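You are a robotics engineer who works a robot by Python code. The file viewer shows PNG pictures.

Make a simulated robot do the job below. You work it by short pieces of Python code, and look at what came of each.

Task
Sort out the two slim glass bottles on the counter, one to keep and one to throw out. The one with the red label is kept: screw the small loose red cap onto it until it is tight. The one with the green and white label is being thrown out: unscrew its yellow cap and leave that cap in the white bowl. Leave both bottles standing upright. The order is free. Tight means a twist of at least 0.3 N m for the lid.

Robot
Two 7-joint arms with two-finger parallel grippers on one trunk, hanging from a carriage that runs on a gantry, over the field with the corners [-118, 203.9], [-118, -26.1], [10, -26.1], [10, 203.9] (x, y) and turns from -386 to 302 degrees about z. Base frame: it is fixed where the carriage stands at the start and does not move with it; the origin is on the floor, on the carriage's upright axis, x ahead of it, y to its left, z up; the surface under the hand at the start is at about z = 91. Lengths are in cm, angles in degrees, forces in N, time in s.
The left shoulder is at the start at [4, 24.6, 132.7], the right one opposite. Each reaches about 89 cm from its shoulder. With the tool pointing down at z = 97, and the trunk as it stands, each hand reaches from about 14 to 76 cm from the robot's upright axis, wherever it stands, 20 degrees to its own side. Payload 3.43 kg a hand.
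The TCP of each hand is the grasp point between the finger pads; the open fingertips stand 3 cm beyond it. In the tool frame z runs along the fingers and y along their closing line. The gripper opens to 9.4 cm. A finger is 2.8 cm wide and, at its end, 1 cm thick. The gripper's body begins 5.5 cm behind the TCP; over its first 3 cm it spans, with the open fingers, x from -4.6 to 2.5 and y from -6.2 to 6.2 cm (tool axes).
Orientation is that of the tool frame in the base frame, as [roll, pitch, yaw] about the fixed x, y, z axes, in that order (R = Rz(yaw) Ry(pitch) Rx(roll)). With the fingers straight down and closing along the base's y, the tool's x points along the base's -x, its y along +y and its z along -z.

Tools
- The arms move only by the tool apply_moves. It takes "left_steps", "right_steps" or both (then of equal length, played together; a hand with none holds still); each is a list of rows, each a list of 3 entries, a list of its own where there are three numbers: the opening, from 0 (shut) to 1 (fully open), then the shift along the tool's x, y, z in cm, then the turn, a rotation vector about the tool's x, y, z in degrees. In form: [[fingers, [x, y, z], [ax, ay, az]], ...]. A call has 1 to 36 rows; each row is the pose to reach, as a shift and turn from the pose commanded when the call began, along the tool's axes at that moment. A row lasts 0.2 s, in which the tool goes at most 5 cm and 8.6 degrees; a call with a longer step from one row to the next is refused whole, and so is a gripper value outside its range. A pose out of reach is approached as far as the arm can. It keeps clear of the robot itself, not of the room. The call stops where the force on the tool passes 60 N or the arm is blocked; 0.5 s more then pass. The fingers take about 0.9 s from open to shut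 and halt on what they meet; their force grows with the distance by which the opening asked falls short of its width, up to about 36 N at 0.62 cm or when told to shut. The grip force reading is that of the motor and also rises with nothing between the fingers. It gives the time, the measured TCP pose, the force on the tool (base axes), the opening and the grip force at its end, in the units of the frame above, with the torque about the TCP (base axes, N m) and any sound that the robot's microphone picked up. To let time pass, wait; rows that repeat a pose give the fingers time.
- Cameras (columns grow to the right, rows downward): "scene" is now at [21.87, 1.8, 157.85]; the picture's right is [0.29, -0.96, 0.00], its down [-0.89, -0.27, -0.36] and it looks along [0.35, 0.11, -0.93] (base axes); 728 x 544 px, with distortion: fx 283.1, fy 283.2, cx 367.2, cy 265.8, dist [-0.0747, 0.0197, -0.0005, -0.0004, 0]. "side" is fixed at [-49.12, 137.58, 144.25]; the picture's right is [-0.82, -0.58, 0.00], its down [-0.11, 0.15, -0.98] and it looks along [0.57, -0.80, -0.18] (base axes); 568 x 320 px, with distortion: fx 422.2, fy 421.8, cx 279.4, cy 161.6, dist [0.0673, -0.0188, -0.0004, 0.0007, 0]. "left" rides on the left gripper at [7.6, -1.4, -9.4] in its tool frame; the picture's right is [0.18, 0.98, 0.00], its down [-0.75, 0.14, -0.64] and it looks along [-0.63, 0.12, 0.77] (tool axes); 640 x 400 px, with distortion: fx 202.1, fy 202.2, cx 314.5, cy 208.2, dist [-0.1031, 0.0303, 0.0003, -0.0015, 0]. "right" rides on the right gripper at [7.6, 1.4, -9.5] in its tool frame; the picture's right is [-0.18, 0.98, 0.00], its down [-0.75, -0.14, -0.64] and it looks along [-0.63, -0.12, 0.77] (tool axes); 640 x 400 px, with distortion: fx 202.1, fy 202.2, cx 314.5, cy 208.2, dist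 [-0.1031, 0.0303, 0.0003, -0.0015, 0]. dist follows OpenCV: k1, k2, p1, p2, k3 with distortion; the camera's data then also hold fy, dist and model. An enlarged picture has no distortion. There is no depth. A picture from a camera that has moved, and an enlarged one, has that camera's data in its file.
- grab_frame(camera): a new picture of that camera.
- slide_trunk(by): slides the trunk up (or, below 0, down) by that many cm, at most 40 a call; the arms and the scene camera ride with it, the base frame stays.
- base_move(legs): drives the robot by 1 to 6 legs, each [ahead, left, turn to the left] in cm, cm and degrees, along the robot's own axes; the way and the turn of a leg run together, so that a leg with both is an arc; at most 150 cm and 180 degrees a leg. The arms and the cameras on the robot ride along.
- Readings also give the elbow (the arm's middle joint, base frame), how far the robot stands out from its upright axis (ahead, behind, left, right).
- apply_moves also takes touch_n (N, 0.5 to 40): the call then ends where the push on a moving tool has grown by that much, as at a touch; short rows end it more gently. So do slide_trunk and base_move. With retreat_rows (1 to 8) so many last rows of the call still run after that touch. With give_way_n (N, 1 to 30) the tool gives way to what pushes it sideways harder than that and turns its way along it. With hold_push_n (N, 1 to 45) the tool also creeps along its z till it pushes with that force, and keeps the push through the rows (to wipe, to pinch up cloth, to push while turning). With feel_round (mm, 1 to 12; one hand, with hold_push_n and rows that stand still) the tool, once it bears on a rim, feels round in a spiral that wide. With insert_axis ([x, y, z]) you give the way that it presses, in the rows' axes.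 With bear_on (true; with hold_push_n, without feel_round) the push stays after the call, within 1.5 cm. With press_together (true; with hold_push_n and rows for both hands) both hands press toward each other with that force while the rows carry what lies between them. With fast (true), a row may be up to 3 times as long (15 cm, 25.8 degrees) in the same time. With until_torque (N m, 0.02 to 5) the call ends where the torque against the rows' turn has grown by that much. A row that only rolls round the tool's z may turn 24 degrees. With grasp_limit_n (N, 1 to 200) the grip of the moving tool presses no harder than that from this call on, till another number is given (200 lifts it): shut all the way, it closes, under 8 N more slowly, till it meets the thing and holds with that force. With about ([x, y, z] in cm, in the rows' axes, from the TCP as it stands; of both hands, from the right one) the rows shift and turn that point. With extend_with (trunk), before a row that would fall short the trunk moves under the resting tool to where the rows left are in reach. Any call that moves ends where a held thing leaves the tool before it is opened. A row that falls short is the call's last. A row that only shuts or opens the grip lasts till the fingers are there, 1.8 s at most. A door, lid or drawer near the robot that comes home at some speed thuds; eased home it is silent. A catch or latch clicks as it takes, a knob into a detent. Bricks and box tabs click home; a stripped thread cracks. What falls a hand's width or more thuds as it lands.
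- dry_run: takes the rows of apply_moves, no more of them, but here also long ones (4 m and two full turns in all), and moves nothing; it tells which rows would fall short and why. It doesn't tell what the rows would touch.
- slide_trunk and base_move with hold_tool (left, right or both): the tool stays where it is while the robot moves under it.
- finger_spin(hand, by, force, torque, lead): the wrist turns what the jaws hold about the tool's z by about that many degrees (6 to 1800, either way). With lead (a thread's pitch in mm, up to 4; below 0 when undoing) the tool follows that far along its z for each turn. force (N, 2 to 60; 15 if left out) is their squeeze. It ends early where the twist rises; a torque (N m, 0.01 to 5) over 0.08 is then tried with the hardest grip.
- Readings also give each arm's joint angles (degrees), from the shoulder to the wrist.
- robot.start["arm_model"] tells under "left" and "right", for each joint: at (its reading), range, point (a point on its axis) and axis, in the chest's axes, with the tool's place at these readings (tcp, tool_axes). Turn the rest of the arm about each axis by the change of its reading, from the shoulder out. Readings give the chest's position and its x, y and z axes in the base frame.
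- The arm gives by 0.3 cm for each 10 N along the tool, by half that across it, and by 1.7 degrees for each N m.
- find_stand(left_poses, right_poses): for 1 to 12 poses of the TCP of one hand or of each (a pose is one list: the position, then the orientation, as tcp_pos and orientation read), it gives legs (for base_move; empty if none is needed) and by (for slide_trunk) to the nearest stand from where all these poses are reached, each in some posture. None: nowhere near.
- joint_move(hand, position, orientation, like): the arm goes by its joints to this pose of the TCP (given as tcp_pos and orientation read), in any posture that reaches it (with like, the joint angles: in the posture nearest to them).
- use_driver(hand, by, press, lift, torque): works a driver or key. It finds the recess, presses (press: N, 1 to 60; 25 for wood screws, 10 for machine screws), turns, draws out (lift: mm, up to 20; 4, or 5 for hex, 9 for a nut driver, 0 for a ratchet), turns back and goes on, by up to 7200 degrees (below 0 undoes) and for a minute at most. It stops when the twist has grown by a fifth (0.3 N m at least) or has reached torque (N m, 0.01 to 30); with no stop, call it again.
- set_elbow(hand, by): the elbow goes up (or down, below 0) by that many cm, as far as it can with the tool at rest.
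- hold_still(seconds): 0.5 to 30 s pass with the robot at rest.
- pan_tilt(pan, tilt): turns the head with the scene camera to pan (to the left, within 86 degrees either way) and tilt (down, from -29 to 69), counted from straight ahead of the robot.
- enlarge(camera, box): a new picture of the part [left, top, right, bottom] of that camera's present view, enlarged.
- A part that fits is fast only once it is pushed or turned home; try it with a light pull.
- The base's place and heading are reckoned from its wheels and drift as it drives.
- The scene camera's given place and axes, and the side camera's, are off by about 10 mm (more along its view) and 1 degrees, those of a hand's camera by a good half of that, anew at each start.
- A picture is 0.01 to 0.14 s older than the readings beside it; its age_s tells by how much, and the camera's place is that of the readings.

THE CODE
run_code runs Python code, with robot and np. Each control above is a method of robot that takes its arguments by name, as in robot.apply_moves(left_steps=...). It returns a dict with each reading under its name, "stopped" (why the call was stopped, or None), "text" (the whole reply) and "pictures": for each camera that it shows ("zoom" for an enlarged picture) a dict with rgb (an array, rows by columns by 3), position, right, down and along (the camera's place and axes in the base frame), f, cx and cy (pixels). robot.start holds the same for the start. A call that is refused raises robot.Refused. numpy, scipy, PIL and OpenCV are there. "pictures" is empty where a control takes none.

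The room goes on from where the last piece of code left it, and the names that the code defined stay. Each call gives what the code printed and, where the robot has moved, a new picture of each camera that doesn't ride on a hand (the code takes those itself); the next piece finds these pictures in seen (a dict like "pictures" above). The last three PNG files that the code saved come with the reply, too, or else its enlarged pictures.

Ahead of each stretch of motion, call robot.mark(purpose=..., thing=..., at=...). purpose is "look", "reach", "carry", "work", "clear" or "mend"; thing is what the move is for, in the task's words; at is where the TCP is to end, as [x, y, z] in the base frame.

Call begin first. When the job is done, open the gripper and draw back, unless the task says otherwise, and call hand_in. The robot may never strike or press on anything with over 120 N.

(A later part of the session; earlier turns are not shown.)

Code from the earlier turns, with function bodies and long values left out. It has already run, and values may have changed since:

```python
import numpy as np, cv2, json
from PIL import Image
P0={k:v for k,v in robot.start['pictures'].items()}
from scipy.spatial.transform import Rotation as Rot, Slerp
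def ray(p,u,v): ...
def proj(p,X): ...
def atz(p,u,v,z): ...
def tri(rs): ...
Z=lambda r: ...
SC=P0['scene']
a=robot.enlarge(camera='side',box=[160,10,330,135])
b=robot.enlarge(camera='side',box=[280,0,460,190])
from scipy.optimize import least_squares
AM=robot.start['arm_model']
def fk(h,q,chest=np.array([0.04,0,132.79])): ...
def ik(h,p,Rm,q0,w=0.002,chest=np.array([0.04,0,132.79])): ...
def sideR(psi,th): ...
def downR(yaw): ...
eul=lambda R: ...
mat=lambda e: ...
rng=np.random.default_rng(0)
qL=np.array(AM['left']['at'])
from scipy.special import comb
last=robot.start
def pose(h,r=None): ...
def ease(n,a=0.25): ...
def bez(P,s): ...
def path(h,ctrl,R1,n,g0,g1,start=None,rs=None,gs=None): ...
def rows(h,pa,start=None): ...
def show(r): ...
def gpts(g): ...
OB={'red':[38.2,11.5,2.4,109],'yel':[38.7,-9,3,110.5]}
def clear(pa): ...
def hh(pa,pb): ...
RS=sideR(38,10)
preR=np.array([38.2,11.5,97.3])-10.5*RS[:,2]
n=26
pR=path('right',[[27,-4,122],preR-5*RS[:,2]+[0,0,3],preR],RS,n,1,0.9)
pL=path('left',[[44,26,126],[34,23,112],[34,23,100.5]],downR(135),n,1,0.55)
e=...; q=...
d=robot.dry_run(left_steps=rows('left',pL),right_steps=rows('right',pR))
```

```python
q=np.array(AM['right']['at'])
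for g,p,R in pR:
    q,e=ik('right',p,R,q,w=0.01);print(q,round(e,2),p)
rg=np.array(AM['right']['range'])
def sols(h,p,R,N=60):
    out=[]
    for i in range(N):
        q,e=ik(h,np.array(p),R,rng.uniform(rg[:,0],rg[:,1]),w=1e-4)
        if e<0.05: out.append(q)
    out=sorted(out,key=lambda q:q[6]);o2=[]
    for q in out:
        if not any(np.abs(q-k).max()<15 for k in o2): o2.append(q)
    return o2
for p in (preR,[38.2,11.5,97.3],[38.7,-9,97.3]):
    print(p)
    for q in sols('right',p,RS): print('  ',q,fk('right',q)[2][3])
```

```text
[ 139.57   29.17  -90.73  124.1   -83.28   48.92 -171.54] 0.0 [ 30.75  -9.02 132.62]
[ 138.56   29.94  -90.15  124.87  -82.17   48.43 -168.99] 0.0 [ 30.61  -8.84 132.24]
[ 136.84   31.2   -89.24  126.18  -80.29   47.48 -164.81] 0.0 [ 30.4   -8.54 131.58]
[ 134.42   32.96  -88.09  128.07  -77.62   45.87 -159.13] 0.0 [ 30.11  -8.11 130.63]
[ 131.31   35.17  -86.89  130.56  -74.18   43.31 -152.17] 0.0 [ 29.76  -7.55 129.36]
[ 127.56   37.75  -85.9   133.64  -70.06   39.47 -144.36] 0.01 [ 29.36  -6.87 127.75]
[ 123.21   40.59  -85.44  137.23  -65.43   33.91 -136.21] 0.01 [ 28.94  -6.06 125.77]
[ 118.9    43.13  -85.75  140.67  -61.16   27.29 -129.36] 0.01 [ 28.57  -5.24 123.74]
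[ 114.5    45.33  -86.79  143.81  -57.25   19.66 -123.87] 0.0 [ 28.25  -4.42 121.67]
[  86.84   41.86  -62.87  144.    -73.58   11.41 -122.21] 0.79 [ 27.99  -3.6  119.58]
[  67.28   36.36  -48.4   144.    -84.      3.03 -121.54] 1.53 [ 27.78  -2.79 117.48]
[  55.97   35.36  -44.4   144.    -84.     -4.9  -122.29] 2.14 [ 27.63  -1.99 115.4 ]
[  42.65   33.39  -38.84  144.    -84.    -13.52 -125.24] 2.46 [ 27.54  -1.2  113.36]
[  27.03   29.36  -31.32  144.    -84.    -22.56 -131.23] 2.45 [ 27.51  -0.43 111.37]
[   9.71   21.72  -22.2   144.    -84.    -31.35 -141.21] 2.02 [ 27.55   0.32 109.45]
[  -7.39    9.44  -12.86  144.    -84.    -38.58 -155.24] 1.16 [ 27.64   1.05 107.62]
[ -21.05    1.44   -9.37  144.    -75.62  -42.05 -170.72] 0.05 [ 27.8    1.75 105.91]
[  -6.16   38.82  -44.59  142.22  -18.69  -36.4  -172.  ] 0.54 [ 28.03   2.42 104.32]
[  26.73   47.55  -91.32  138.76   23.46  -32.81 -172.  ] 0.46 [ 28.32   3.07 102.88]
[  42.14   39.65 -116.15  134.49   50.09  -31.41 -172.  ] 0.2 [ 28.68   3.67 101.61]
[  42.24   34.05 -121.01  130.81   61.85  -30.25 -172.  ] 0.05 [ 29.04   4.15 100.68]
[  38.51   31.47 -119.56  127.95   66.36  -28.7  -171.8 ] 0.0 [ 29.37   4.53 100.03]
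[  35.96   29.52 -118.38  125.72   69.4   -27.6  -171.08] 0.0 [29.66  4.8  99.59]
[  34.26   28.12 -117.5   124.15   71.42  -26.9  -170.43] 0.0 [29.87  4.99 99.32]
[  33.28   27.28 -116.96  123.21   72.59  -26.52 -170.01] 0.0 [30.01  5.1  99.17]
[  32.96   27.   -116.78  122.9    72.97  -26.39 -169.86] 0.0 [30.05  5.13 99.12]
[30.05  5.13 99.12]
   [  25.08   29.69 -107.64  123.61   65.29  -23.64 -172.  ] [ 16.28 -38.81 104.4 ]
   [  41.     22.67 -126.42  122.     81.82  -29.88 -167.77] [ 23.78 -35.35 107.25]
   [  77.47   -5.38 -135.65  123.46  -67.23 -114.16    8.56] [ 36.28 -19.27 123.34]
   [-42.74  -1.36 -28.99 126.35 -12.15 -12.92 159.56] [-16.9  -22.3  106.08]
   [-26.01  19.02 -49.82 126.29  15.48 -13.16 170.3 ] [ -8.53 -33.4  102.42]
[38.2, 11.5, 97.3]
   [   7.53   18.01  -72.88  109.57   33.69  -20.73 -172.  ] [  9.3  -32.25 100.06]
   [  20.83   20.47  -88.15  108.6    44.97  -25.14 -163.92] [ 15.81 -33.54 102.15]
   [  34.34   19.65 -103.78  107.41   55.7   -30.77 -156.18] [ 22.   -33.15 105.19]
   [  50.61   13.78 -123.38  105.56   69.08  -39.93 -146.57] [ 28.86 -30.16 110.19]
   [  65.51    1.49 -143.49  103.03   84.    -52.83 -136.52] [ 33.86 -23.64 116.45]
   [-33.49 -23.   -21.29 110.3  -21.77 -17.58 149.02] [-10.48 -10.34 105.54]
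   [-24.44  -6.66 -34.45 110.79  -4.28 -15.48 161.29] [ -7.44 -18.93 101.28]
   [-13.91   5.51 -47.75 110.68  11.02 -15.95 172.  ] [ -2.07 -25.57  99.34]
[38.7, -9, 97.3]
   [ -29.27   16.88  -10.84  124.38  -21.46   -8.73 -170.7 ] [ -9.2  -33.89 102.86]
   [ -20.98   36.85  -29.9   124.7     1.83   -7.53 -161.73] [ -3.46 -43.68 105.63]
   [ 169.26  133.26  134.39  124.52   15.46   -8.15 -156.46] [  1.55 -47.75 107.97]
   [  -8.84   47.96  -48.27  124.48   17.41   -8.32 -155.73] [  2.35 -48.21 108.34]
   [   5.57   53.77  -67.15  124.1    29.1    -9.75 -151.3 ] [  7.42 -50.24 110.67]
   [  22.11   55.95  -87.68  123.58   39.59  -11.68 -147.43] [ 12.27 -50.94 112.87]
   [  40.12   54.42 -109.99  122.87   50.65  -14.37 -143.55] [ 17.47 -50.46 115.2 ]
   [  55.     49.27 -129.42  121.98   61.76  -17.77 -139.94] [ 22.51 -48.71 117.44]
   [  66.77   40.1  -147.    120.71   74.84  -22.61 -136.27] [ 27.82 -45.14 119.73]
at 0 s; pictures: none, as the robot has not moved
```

```python
q0=np.array(AM['right']['at'])
for psi,th in ((42,10),(45,12)):
    RS=sideR(psi,th)
    preR=np.array([38.2,11.5,97.3])-10*RS[:,2]
    q1,e=ik('right',preR,RS,np.array([45,28,-122,120,66,-30,-155.]),w=0.003);print(q1,e)
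    s=ease(26)
    pa=[]
    for k in s:
        p,R,J=fk('right',q0+(q1-q0)*k);pa.append((1,p,R))
        if psi==42: print(p,R[:,2],R[:,0],J[3],clear(pa[-1:]))
    print(clear(pa[-1:]))
    print(robot.dry_run(right_steps=rows('right',pa))['text'])
```

```text
[  41.61   27.99 -123.09  123.01   71.11  -27.75 -162.33] 0.0005860161050609817
[ 30.82  -8.86 132.6 ] [-0.    0.01 -1.  ] [-1. -0.  0.] [ 24.29 -38.28 156.47] ({'red': np.float64(24.3), 'yel': np.float64(19.7)}, np.float64(129.6))
[ 31.09  -8.29 131.92] [-0.01  0.03 -1.  ] [-1.   -0.02  0.01] [ 24.78 -38.27 156.04] ({'red': np.float64(23.5), 'yel': np.float64(18.8)}, np.float64(128.7))
[ 31.46  -7.31 130.79] [-0.03  0.06 -1.  ] [-1.   -0.05  0.03] [ 25.58 -38.26 155.31] ({'red': np.float64(22.2), 'yel': np.float64(17.3)}, np.float64(127.4))
[ 31.85  -5.91 129.23] [-0.06  0.11 -0.99] [-1.   -0.08  0.05] [ 26.66 -38.25 154.23] ({'red': np.float64(20.4), 'yel': np.float64(15.2)}, np.float64(125.5))
[ 32.15  -4.07 127.29] [-0.1   0.18 -0.98] [-0.99 -0.12  0.08] [ 27.97 -38.24 152.78] ({'red': np.float64(18.3), 'yel': np.float64(12.7)}, np.float64(123.1))
[ 32.22  -1.78 125.08] [-0.15  0.26 -0.95] [-0.98 -0.17  0.11] [ 29.43 -38.22 150.89] ({'red': np.float64(16.1), 'yel': np.float64(10.1)}, np.float64(120.3))
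[ 31.97   0.94 122.76] [-0.21  0.37 -0.91] [-0.97 -0.2   0.14] [ 30.97 -38.2  148.52] ({'red': np.float64(13.8), 'yel': np.float64(8.3)}, np.float64(117.3))
[ 31.46   3.6  120.81] [-0.26  0.47 -0.84] [-0.96 -0.22  0.17] [ 32.29 -38.18 146.01] ({'red': np.float64(11.4), 'yel': np.float64(8.9)}, np.float64(114.8))
[ 30.8    6.14 119.26] [-0.3   0.57 -0.76] [-0.95 -0.23  0.2 ] [ 33.38 -38.17 143.4 ] ({'red': np.float64(8.7), 'yel': np.float64(9.8)}, np.float64(112.8))
[ 30.13   8.48 118.09] [-0.33  0.67 -0.66] [-0.94 -0.23  0.24] [ 34.23 -38.16 140.7 ] ({'red': np.float64(7.2), 'yel': np.float64(9.5)}, np.float64(111.3))
[ 29.55  10.58 117.25] [-0.34  0.76 -0.55] [-0.93 -0.21  0.29] [ 34.82 -38.15 137.94] ({'red': np.float64(7.0), 'yel': np.float64(8.7)}, np.float64(110.3))
[ 29.16  12.35 116.67] [-0.33  0.84 -0.43] [-0.92 -0.19  0.34] [ 35.17 -38.14 135.13] ({'red': np.float64(6.0), 'yel': np.float64(8.4)}, np.float64(109.6))
[ 29.01  13.77 116.24] [-0.3   0.9  -0.31] [-0.9  -0.15  0.41] [ 35.25 -38.14 132.31] ({'red': np.float64(4.9), 'yel': np.float64(7.6)}, np.float64(109.3))
[ 29.15  14.79 115.83] [-0.23  0.95 -0.2 ] [-0.87 -0.11  0.48] [ 35.08 -38.14 129.48] ({'red': np.float64(4.3), 'yel': np.float64(5.0)}, np.float64(109.2))
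[ 29.55  15.37 115.31] [-0.15  0.98 -0.1 ] [-0.83 -0.07  0.56] [ 34.66 -38.14 126.69] ({'red': np.float64(4.1), 'yel': np.float64(3.2)}, np.float64(108.2))
[ 30.17  15.49 114.57] [-0.04  1.   -0.01] [-0.76 -0.02  0.65] [ 33.98 -38.14 123.95] ({'red': np.float64(3.4), 'yel': np.float64(2.0)}, np.float64(106.9))
[ 30.92  15.15 113.49] [0.08 1.   0.05] [-0.68  0.02  0.73] [ 33.05 -38.14 121.28] ({'red': np.float64(2.5), 'yel': np.float64(2.6)}, np.float64(105.4))
[ 31.68  14.35 112.  ] [0.21 0.97 0.08] [-0.58  0.06  0.81] [ 31.89 -38.15 118.71] ({'red': np.float64(2.0), 'yel': np.float64(3.9)}, np.float64(103.8))
[ 32.3   13.1  110.05] [0.34 0.94 0.08] [-0.46  0.09  0.88] [ 30.5  -38.16 116.25] ({'red': np.float64(1.9), 'yel': np.float64(5.9)}, np.float64(102.2))
[ 32.64  11.42 107.64] [0.47 0.88 0.05] [-0.32  0.11  0.94] [ 28.9  -38.17 113.93] ({'red': np.float64(0.0), 'yel': np.float64(5.7)}, np.float64(100.7))
[ 32.6    9.7  105.27] [0.57 0.82 0.01] [-0.19  0.12  0.97] [ 27.38 -38.18 112.09] ({'red': np.float64(0.0), 'yel': np.float64(5.6)}, np.float64(99.3))
[ 32.27   8.11 103.13] [ 0.64  0.77 -0.05] [-0.08  0.13  0.99] [ 26.04 -38.19 110.68] ({'red': np.float64(1.5), 'yel': np.float64(6.1)}, np.float64(98.0))
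[ 31.79   6.76 101.38] [ 0.68  0.72 -0.1 ] [0.01 0.12 0.99] [ 24.94 -38.2  109.63] ({'red': np.float64(3.3), 'yel': np.float64(6.4)}, np.float64(96.9))
[ 31.33   5.75 100.09] [ 0.71  0.69 -0.14] [0.08 0.12 0.99] [ 24.12 -38.2  108.92] ({'red': np.float64(4.6), 'yel': np.float64(6.4)}, np.float64(96.1))
[31.    5.12 99.3 ] [ 0.73  0.67 -0.17] [0.12 0.12 0.99] [ 23.62 -38.21 108.51] ({'red': np.float64(5.5), 'yel': np.float64(6.3)}, np.float64(95.6))
[30.88  4.91 99.04] [ 0.73  0.66 -0.17] [0.13 0.12 0.98] [ 23.45 -38.21 108.38] ({'red': np.float64(5.7), 'yel': np.float64(6.3)}, np.float64(95.5))
({'red': np.float64(5.7), 'yel': np.float64(6.3)}, np.float64(95.5))
every row is in reach
[  45.68   30.51 -123.99  125.21   65.82  -29.74 -158.25] 0.00020119688501289094
({'red': np.float64(5.7), 'yel': np.float64(5.6)}, np.float64(96.0))
every row is in reach
at 0 s; pictures: scene, side
```

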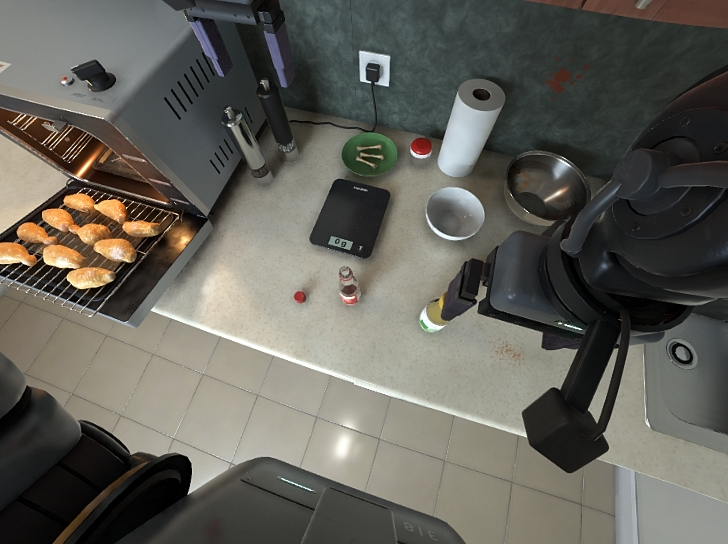

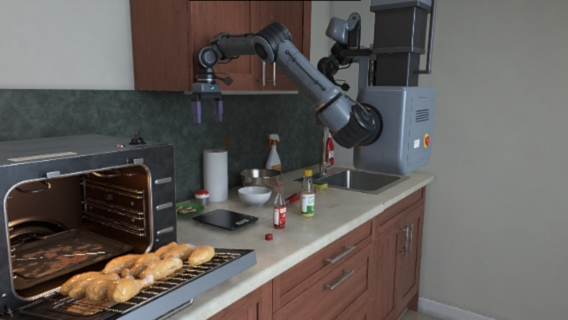

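```python
from scipy.optimize import minimize
RS=sideR(42,10);preR=np.array([38.2,11.5,97.3])-10*RS[:,2]
q1,e=ik('right',preR,RS,np.array([45,28,-122,120,66,-30,-155.]),w=0.003)
G1=gpts(1)
def dists(p,R,J):
    X=G1@R.T+p
    A=np.array([J[3]+(J[4]-J[3])*t for t in np.linspace(0,1,6)]+[(J[4]+J[5])/2,J[5]])
    o=[]
    for k,(x,y,r,zt) in OB.items():
        f=lambda X:np.hypot(np.maximum(0,np.hypot(X[:,0]-x,X[:,1]-y)-r),np.maximum(0,X[:,2]-zt))
        o.append(min(f(X).min(),f(A).min()-5))
    return o
def jp(c,s): return bez([q0,q0+(q1-q0)/3+c[:7],q0+2*(q1-q0)/3+c[7:],q1],s)
def res(c):
    Q=jp(c,np.linspace(0,1,17));F=[fk('right',q) for q in Q]
    r=[np.diff([f[0] for f in F],axis=0).ravel(),0.05*np.diff(Q,axis=0).ravel()]
    r.append(np.concatenate([0.25*Rot.from_matrix(a[1].T@b[1]).as_rotvec(degrees=True) for a,b in zip(F,F[1:])]))
    r.append(3*np.maximum(0,6.2-np.array([dists(*f) for f in F[1:-1]])).ravel())
    r.append(np.maximum(0,Q[:,3]-133)*.5)
    r.append(np.maximum(0,(-172.5+14*np.minimum(1,np.linspace(0,1,17)*3))-Q[:,6])[:-2]*.3)
    r.append(np.maximum(0,np.abs(Q[:,4])-83.7))
    return np.concatenate(r)
sol=least_squares(res,np.zeros(14),max_nfev=40,diff_step=None)
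ss=np.linspace(0,1,200);F=[fk('right',q) for q in jp(sol.x,ss)]
dl=np.array([np.hypot(np.linalg.norm(a[0]-b[0])/5,Rot.from_matrix(a[1].T@b[1]).magnitude()*57.3/8.6) for a,b in zip(F,F[1:])]);L=np.r_[0,np.cumsum(dl)];print(L[-1])
n=30
sq=np.interp(ease(n,0.18),L/L[-1],ss);pR=[]
for q in jp(sol.x,sq):
    p,R,J=fk('right',q);pR.append((1,p,R));print(q,p,np.array(dists(p,R,J)))
pL=path('left',[[44,28,126],[34,24,112],[34,23,100.5]],downR(135),n,1,0.55)
print(clear(pL),hh(pL,pR))
print(robot.dry_run(left_steps=rows('left',pL),right_steps=rows('right',pR))['text'])
RY=sideR(42,10)
ext=pR[1::2]+[(1,np.array([38.2,11.5,97.3]),RS),(1,preR,RS),(1,np.array([26,-6,99]),RS),(1,np.array([38.7,-9,97.3])-10*RY[:,2],RY),(1,np.array([38.7,-9,97.3]),RY)]
print(robot.dry_run(right_steps=rows('right',ext))['text'])
```

```text
20.79581282803037
[ 139.21   28.97  -90.09  123.93  -83.63   49.   -171.62] [ 30.65  -8.85 132.72] [24.45 19.85]
[ 137.03   29.06  -88.12  124.23  -83.52   48.33 -169.18] [ 30.41  -8.27 132.39] [24.   19.41]
[ 133.52   29.27  -85.17  124.75  -83.13   47.15 -165.3 ] [ 30.07  -7.39 131.81] [23.29 18.7 ]
[ 128.85   29.67  -81.8   125.51  -82.17   45.38 -160.32] [ 29.71  -6.3  130.95] [22.32 17.72]
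[ 123.29   30.34  -78.71  126.54  -80.25   42.93 -154.69] [ 29.4   -5.06 129.71] [21.01 16.36]
[ 117.26   31.35  -76.69  127.82  -77.04   39.78 -149.06] [ 29.13  -3.72 128.  ] [19.3  14.75]
[ 111.88   32.52  -76.3   129.1   -72.94   36.46 -144.6 ] [ 28.87  -2.47 126.08] [17.42 13.34]
[ 107.11   33.79  -77.28  130.35  -68.12   33.02 -141.19] [ 28.51  -1.29 124.  ] [15.46 12.41]
[ 102.87   35.1   -79.37  131.54  -62.7    29.51 -138.73] [ 27.99  -0.15 121.86] [13.55 12.22]
[  99.09   36.41  -82.31  132.66  -56.8    25.97 -137.08] [ 27.29   0.93 119.73] [11.84 10.79]
[  95.67   37.69  -85.93  133.67  -50.5    22.42 -136.13] [ 26.43   1.96 117.7 ] [10.46  9.55]
[  92.53   38.9   -90.05  134.58  -43.85   18.86 -135.78] [ 25.49   2.91 115.83] [9.5  9.18]
[  89.59   40.03  -94.56  135.38  -36.85   15.27 -135.95] [ 24.53   3.78 114.13] [8.95 8.49]
[  86.79   41.05  -99.34  136.04  -29.54   11.68 -136.59] [ 23.65   4.55 112.61] [8.7  7.01]
[  84.08   41.93 -104.26  136.55  -21.93    8.07 -137.63] [ 22.94   5.2  111.26] [8.44 6.18]
[  81.41   42.62 -109.2   136.9   -14.09    4.47 -139.04] [ 22.48   5.69 110.02] [8.18 5.51]
[  78.74   43.11 -114.    137.05   -6.09    0.92 -140.75] [ 22.31   6.   108.82] [7.94 5.47]
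[  76.04   43.34 -118.5   136.99    1.97   -2.55 -142.69] [ 22.43   6.1  107.62] [7.56 5.95]
[  73.28   43.29 -122.56  136.7    10.02   -5.91 -144.8 ] [ 22.81   5.99 106.37] [6.96 6.09]
[  70.41   42.94 -126.07  136.16   18.03   -9.15 -147.04] [ 23.38   5.7  105.05] [6.42 6.34]
[  67.35   42.24 -128.92  135.36   26.    -12.27 -149.36] [ 24.1    5.26 103.7 ] [6.1  6.71]
[  64.03   41.15 -130.99  134.25   33.98  -15.3  -151.74] [ 24.92   4.77 102.35] [5.86 7.06]
[  60.35   39.59 -132.1   132.78   41.97  -18.23 -154.16] [ 25.84   4.31 101.08] [5.89 7.15]
[  56.25   37.5  -132.02  130.92   49.88  -21.01 -156.52] [ 26.87   4.02 100.01] [6.12 6.84]
[  51.81   34.9  -130.59  128.69   57.37  -23.52 -158.7 ] [28.    4.03 99.28] [6.21 6.68]
[  48.03   32.47 -128.43  126.66   62.97  -25.31 -160.26] [29.01  4.25 98.98] [6.02 6.53]
[  45.16   30.52 -126.28  125.05   66.82  -26.49 -161.27] [29.82  4.52 98.93] [5.87 6.39]
[  43.17   29.11 -124.56  123.91   69.29  -27.22 -161.89] [30.41  4.74 98.97] [5.79 6.32]
[  42.     28.27 -123.47  123.23   70.66  -27.62 -162.23] [30.76  4.87 99.02] [5.75 6.29]
[  41.61   27.99 -123.09  123.01   71.11  -27.75 -162.33] [30.88  4.91 99.04] [5.74 6.27]
({'red': np.float64(3.7), 'yel': np.float64(22.1)}, np.float64(97.5)) 7.9361157375571345
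every row is in reach
every row is in reach
at 0 s; pictures: scene, side
```

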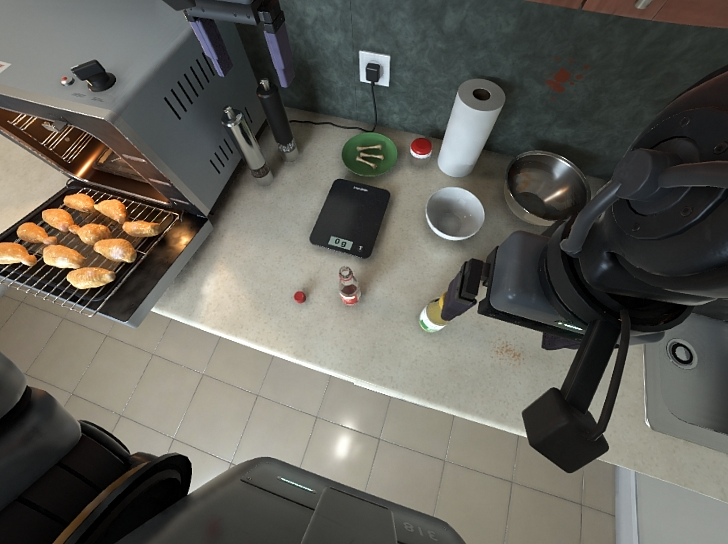

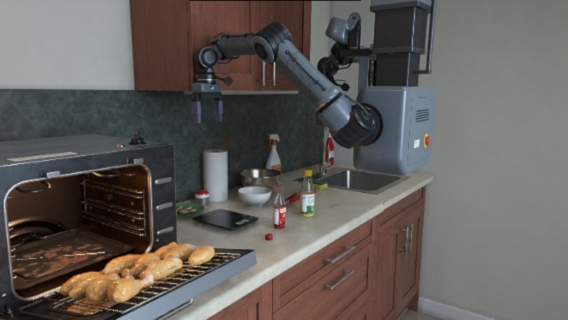

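```python
T0={}
for cam,box in [('right',[410,50,490,100]),('right',[380,85,460,140]),('right',[285,100,365,165]),('right',[385,130,465,180]),('left',[215,20,315,80]),('scene',[300,210,400,270])]:
    T0[(cam,tuple(box))]=Z(robot.enlarge(camera=cam,box=box))
robot.mark(purpose='reach',thing='red cap, and the bottle with the red label',at=[34,23,100.5])
last=robot.apply_moves(left_steps=rows('left',pL),right_steps=rows('right',pR));show(last)
st1=last
print(last['pictures'].keys())
def gf(c): return robot.grab_frame(camera=c)['pictures'][c]
def sv(p,name,k=2): 
    a=p['rgb'];Image.fromarray(a).resize((a.shape[1]*k,a.shape[0]*k),Image.LANCZOS).save(name)
L1=gf('left');R1=gf('right');sv(L1,'l.png');sv(R1,'r.png')
```

```text
stopped None
time_s: 6.5
left_tcp_pos: [33.72, 22.77, 100.79]
left_orientation: [-179.8, -0.2, 135.0]
left_contact_force: [-0.4, 0.5, -0.3]
left_ft_torque: [0.01, -0.02, 0.02]
left_finger_gap: 5.21
left_grip_force: 0.0
left_joint angles: [110.0, 47.4, -126.4, 132.9, -65.3, -3.8, 125.3]
left_elbow: [28.04, 47.68, 139.58]
right_tcp_pos: [30.77, 5.01, 99.06]
right_orientation: [-179.9, -80.2, 42.2]
right_contact_force: [0.0, -0.7, 0.1]
right_ft_torque: [0.02, 0.01, 0.0]
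right_finger_gap: 9.41
right_grip_force: 0.0
right_joint angles: [25.0, 33.8, -103.4, 124.4, 55.2, -22.3, -167.3]
right_elbow: [15.84, -40.97, 105.45]
left joints allow a turn about the tool's z of: [300.0, -40.0]
right joints allow a turn about the tool's z of: [360.0, -10.0]
trunk travel left (down, up): [-56.0, 22.1]
robot x, y, heading: [-0.16, -0.07, -0.1]
stands out: [39.5, 9.4, 55.8, 48.0]
chest position: [0.05, -0.01, 132.8]
chest axes: [[1.0, 0.0, 0.0001], [0.0, 1.0, 0.0001], [-0.0001, -0.0001, 1.0]]
head pan, tilt: [17.0, 68.8]
dict_keys([])
at 6 s; pictures: scene, side, l.png, r.png
```

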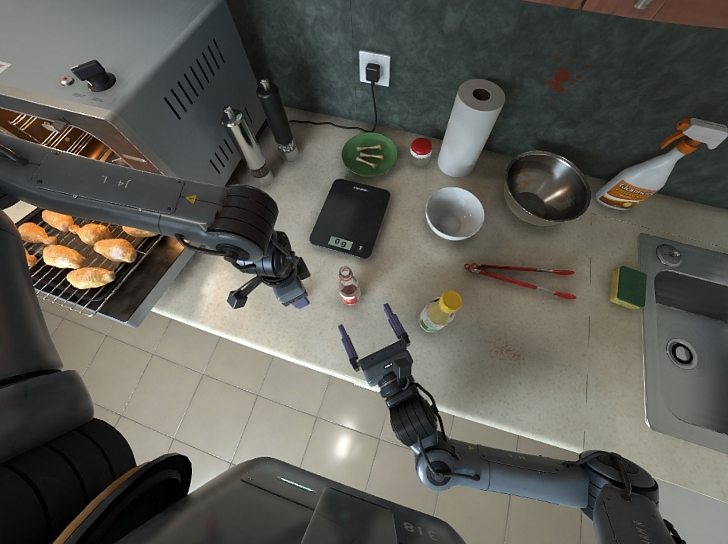

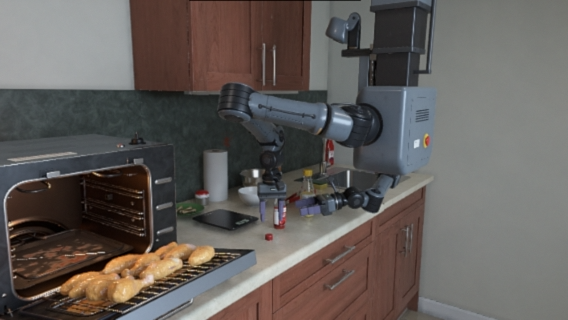

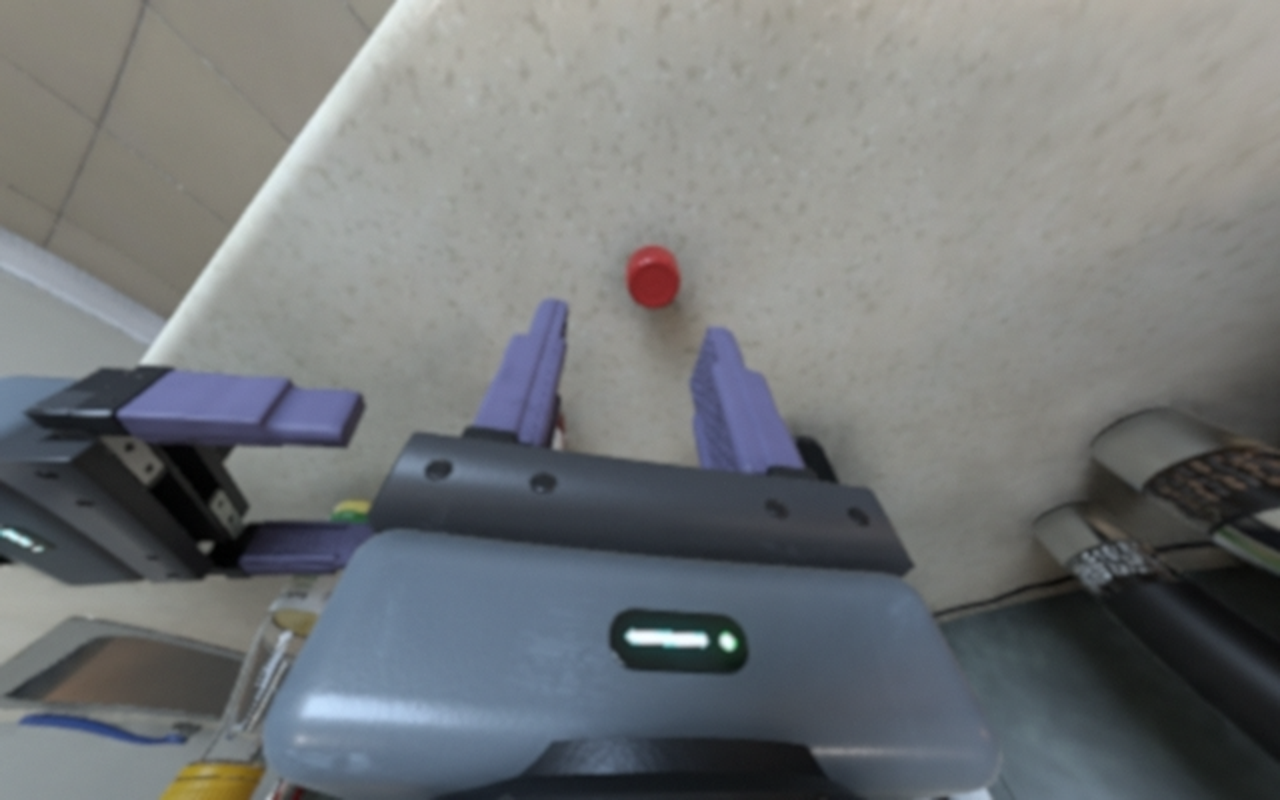

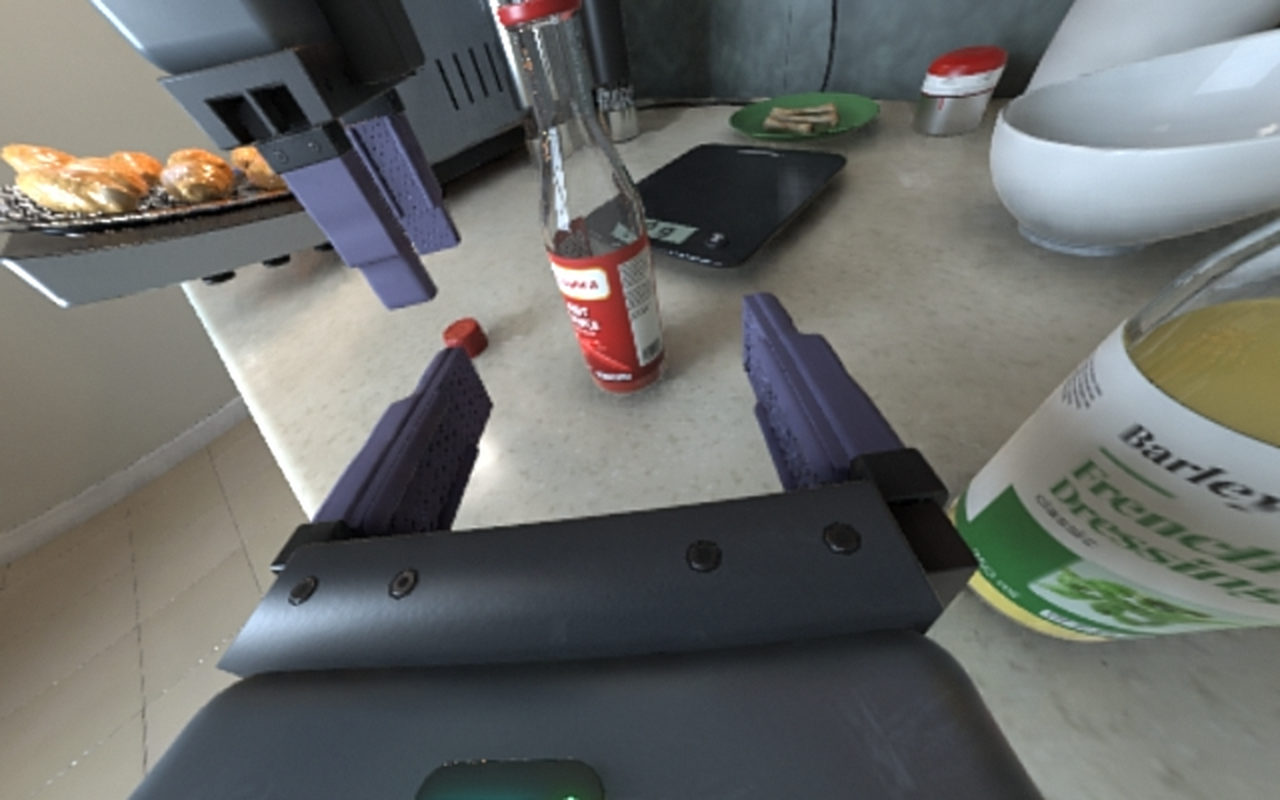

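```python
def zoom(cam,box,name=None,k=2):
    p=Z(robot.enlarge(camera=cam,box=box))
    if name: sv(p,name,k)
    return p
def over(p,Xs,name,k=2,col=(0,255,0),r=2):
    a=cv2.resize(p['rgb'],None,fx=k,fy=k,interpolation=cv2.INTER_CUBIC).copy()
    for u,v in proj(p,Xs):
        if abs(u)<5000 and abs(v)<5000: cv2.circle(a,(int(round((u+.5)*k-.5)),int(round((v+.5)*k-.5))),r,col,-1)
    Image.fromarray(a).save(name)
def tips(h,r=None):
    r=r or last;p,R=pose(h,r);w=r[h+'_finger_gap']/2
    return np.array([[x,s*(w+t),3] for s in (-1,1) for x in (-1.4,1.4) for t in (0,1)])@R.T+p
zl1=zoom('left',[255,110,385,200]);zr1=zoom('right',[170,105,270,210]);zs1=zoom('side',[245,185,325,248])
TT=np.r_[tips('left'),tips('right')]
over(zl1,TT,'a.png');over(zr1,TT,'b.png');over(zs1,TT,'c.png')
for p in (zl1,L1,zr1,R1): print({a:b for a,b in p.items() if a!='rgb'})
for h in ('left','right'):
    p,R,_=fk(h,last[h+'_joint angles'],np.array(last['chest position']));print(p,eul(R))
```

```text
{'position': array([ 27.54,  27.06, 110.06]), 'right': array([ 0.56,  0.83, -0.  ]), 'down': array([ 0.64, -0.43,  0.64]), 'along': array([ 0.53, -0.36, -0.77]), 'f': 855.8, 'cx': 294.5, 'cy': 431.7, 'age_s': 0.025}
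{'position': array([ 27.54,  27.06, 110.06]), 'right': array([ 0.56,  0.83, -0.  ]), 'down': array([ 0.64, -0.43,  0.64]), 'along': array([ 0.53, -0.36, -0.77]), 'f': 202.1, 'cx': 314.5, 'cy': 208.2, 'fy': 202.2, 'dist': array([-0.1 ,  0.03,  0.  , -0.  ,  0.  ]), 'model': 'radial', 'age_s': 0.025}
{'position': array([ 25.76,  -1.47, 108.28]), 'right': array([ 0.64, -0.75, -0.18]), 'down': array([-0.66, -0.41, -0.63]), 'along': array([ 0.4 ,  0.52, -0.75]), 'f': 714.0, 'cx': 671.3, 'cy': 390.3, 'age_s': 0.022}
{'position': array([ 25.76,  -1.47, 108.28]), 'right': array([ 0.64, -0.75, -0.18]), 'down': array([-0.66, -0.41, -0.63]), 'along': array([ 0.4 ,  0.52, -0.75]), 'f': 202.1, 'cx': 314.5, 'cy': 208.2, 'fy': 202.2, 'dist': array([-0.1 ,  0.03,  0.  , -0.  ,  0.  ]), 'model': 'radial', 'age_s': 0.022}
[ 33.87  22.81 100.69] [-179.76   -0.24  135.01]
[30.8   5.03 99.16] [179.8  -80.21  42.53]
at 6 s; pictures: a.png, b.png, c.png
```

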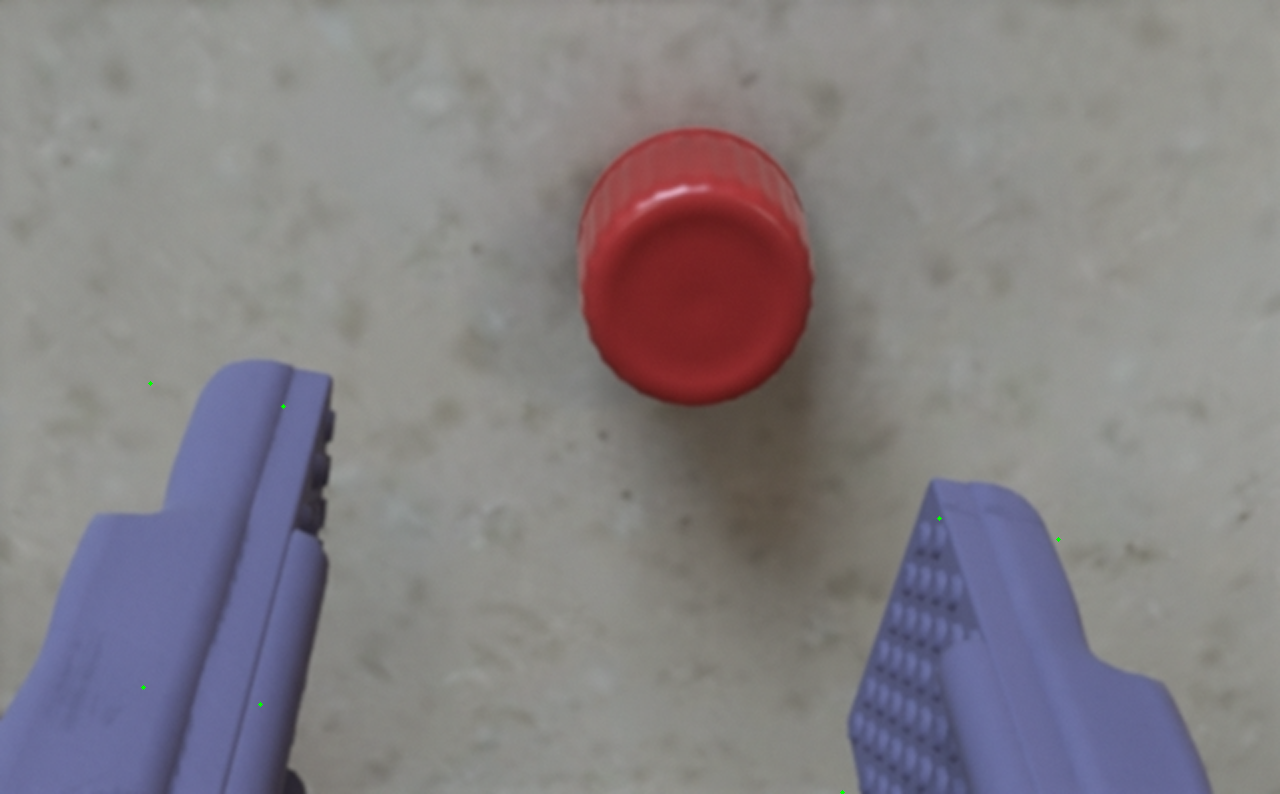

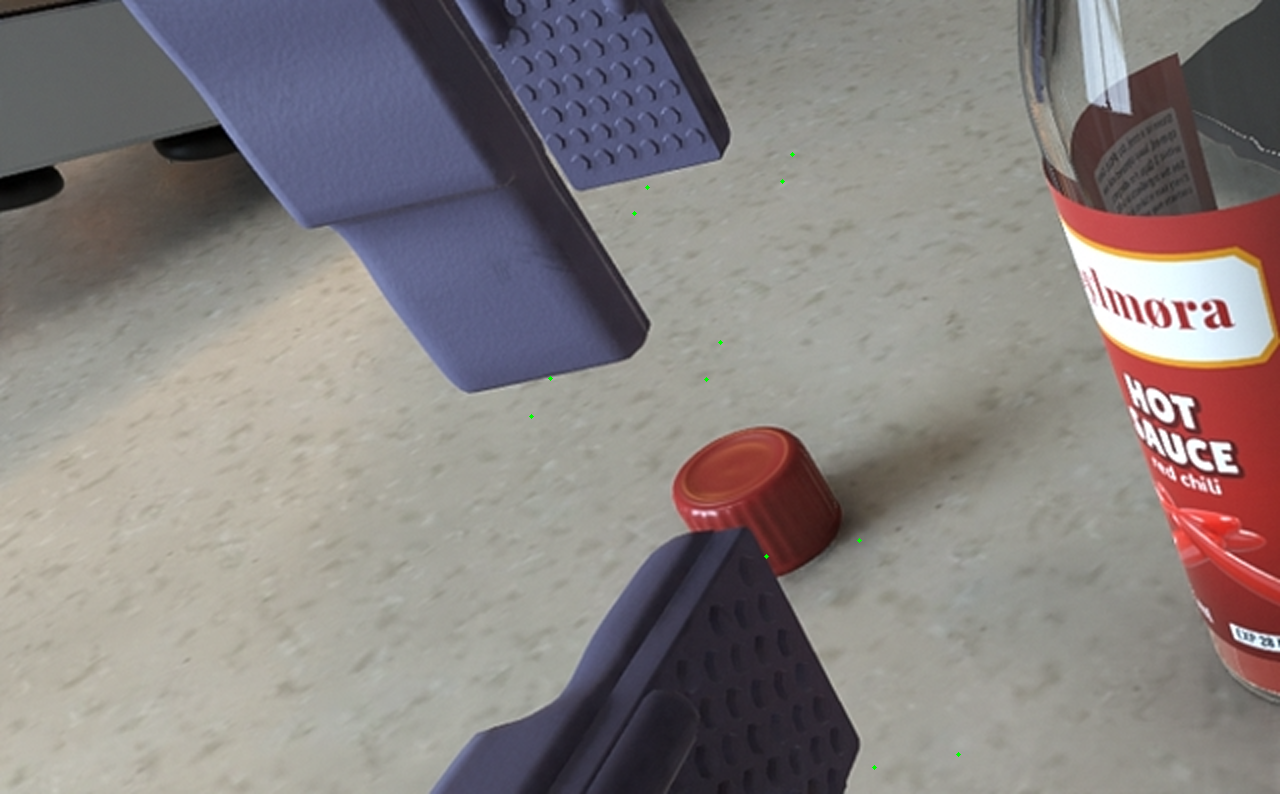

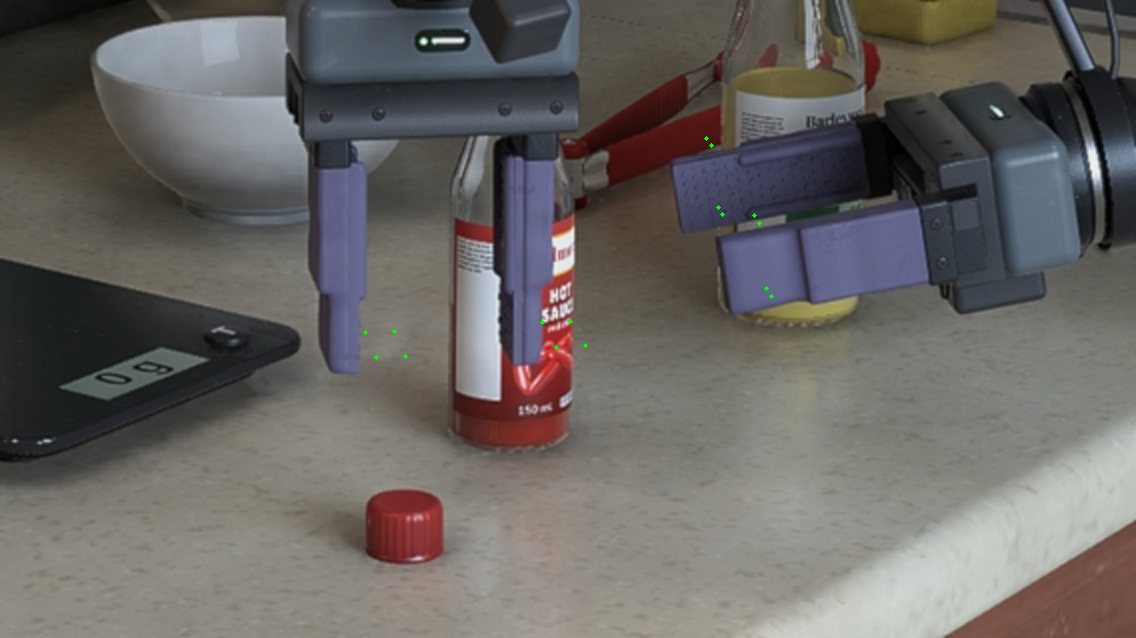

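```python
zr2=zoom('right',[130,130,450,320],'a.png');zl2=zoom('left',[60,165,260,295],'b.png');zc1=zoom('scene',[325,290,425,390],'c.png')
```

```text
at 6 s; pictures: a.png, b.png, c.png
```

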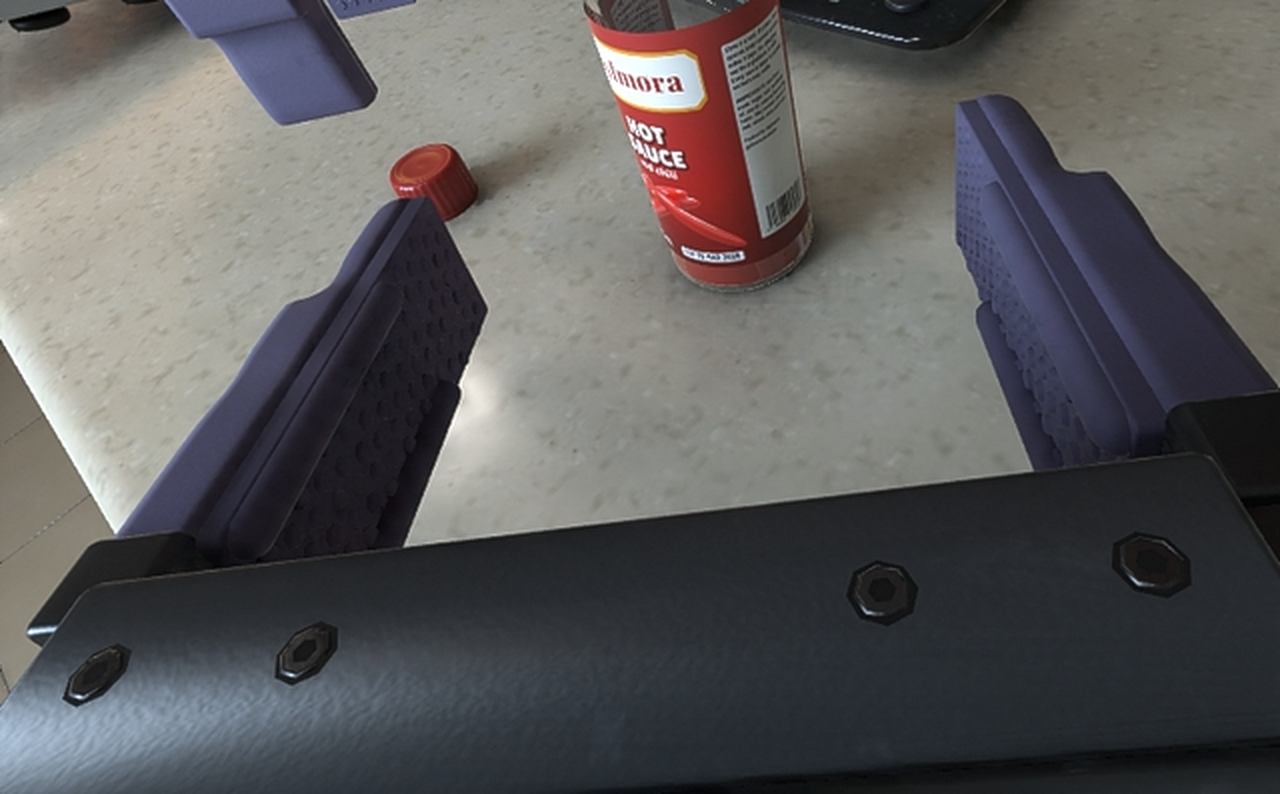

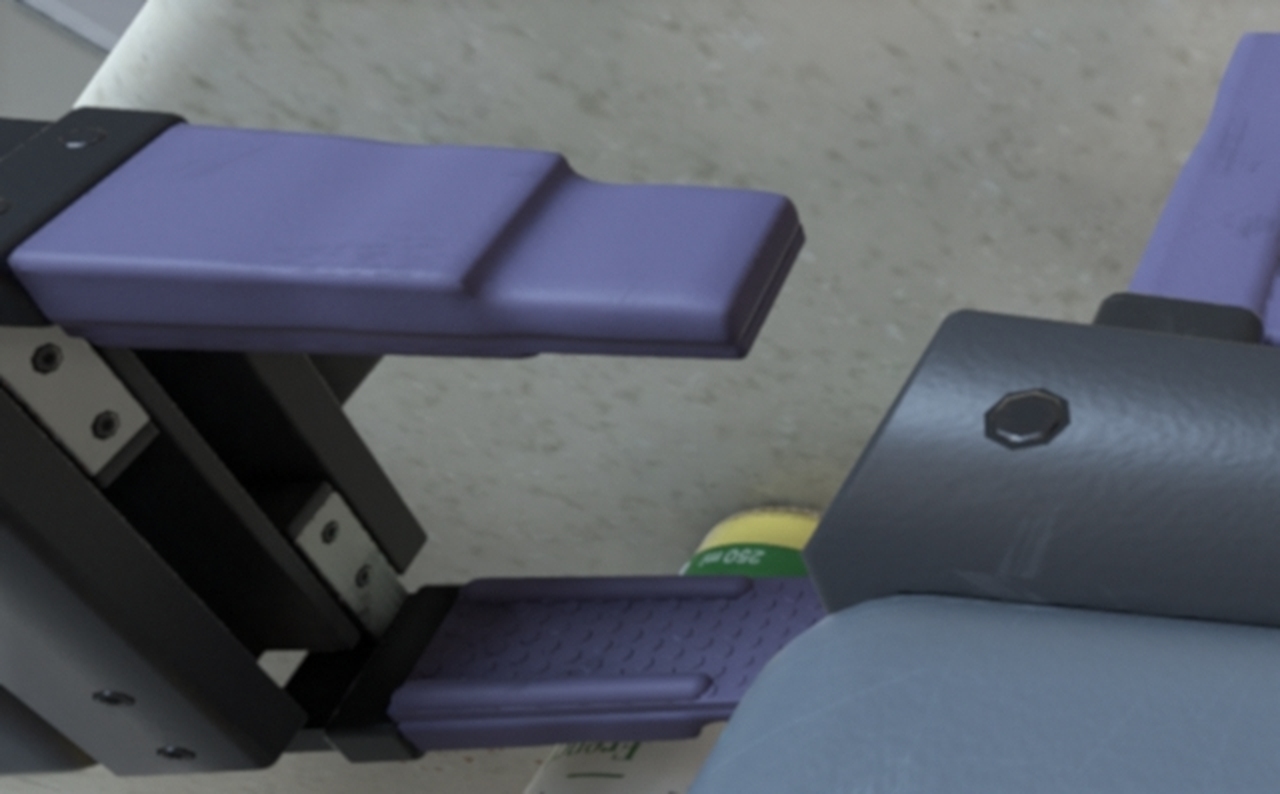

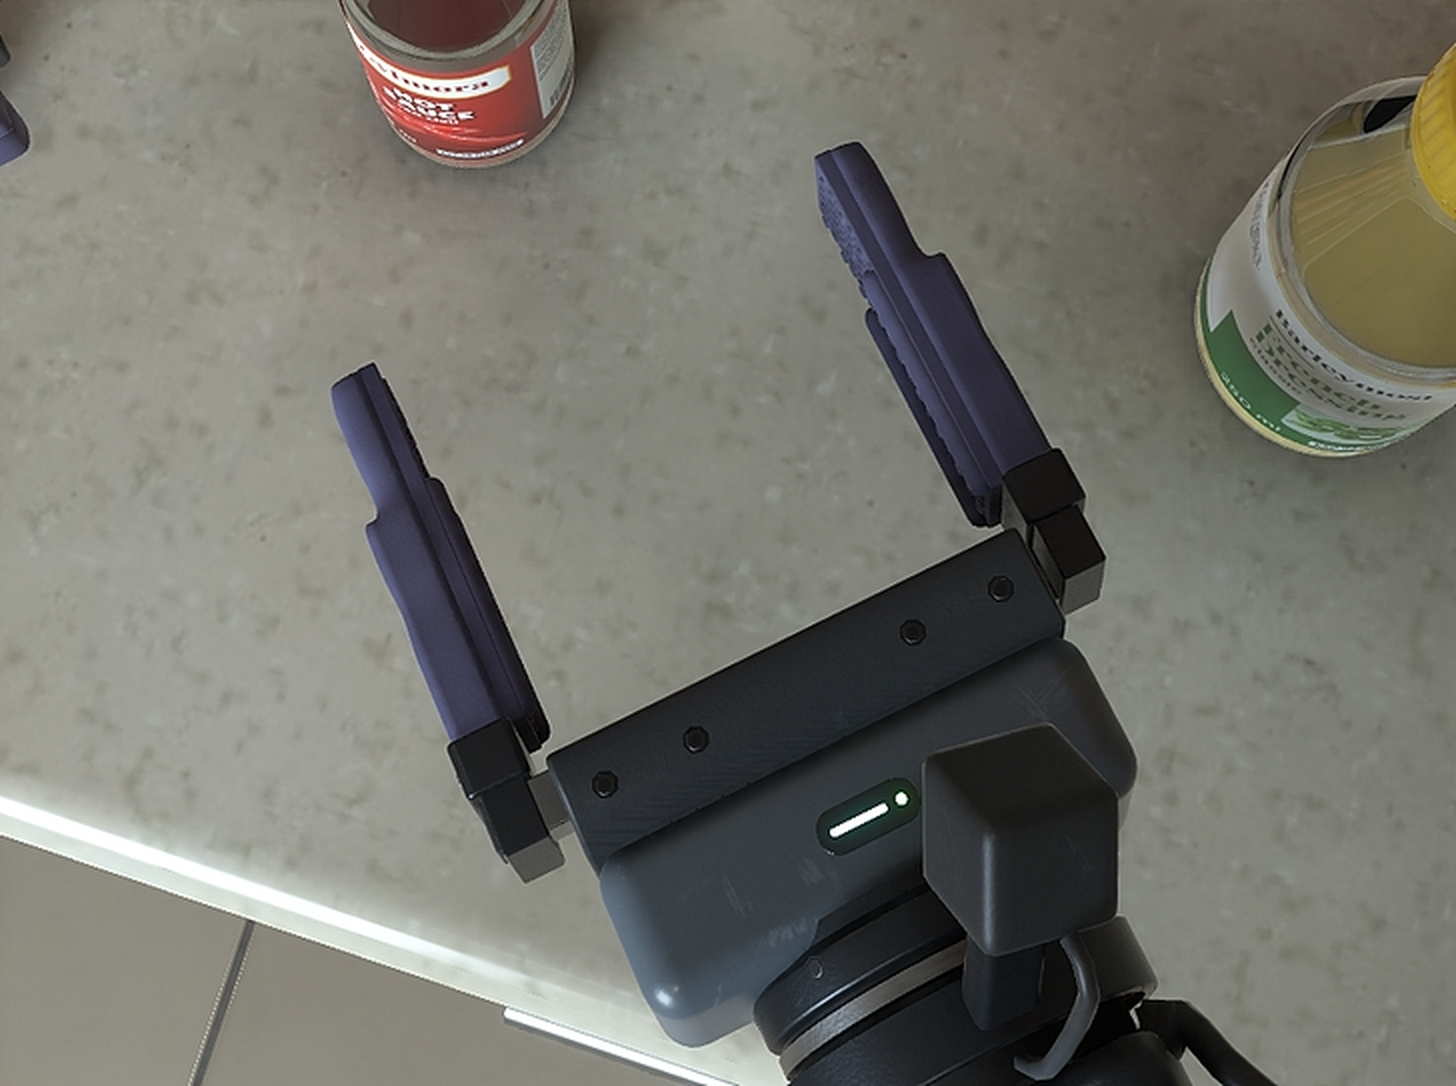

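```python
zl3=zoom('left',[200,115,450,275],'a.png');zr3=zoom('right',[220,0,440,205],'b.png');zc2=zoom('scene',[405,255,505,345],'c.png')
```

```text
at 6 s; pictures: a.png, b.png, c.png
```

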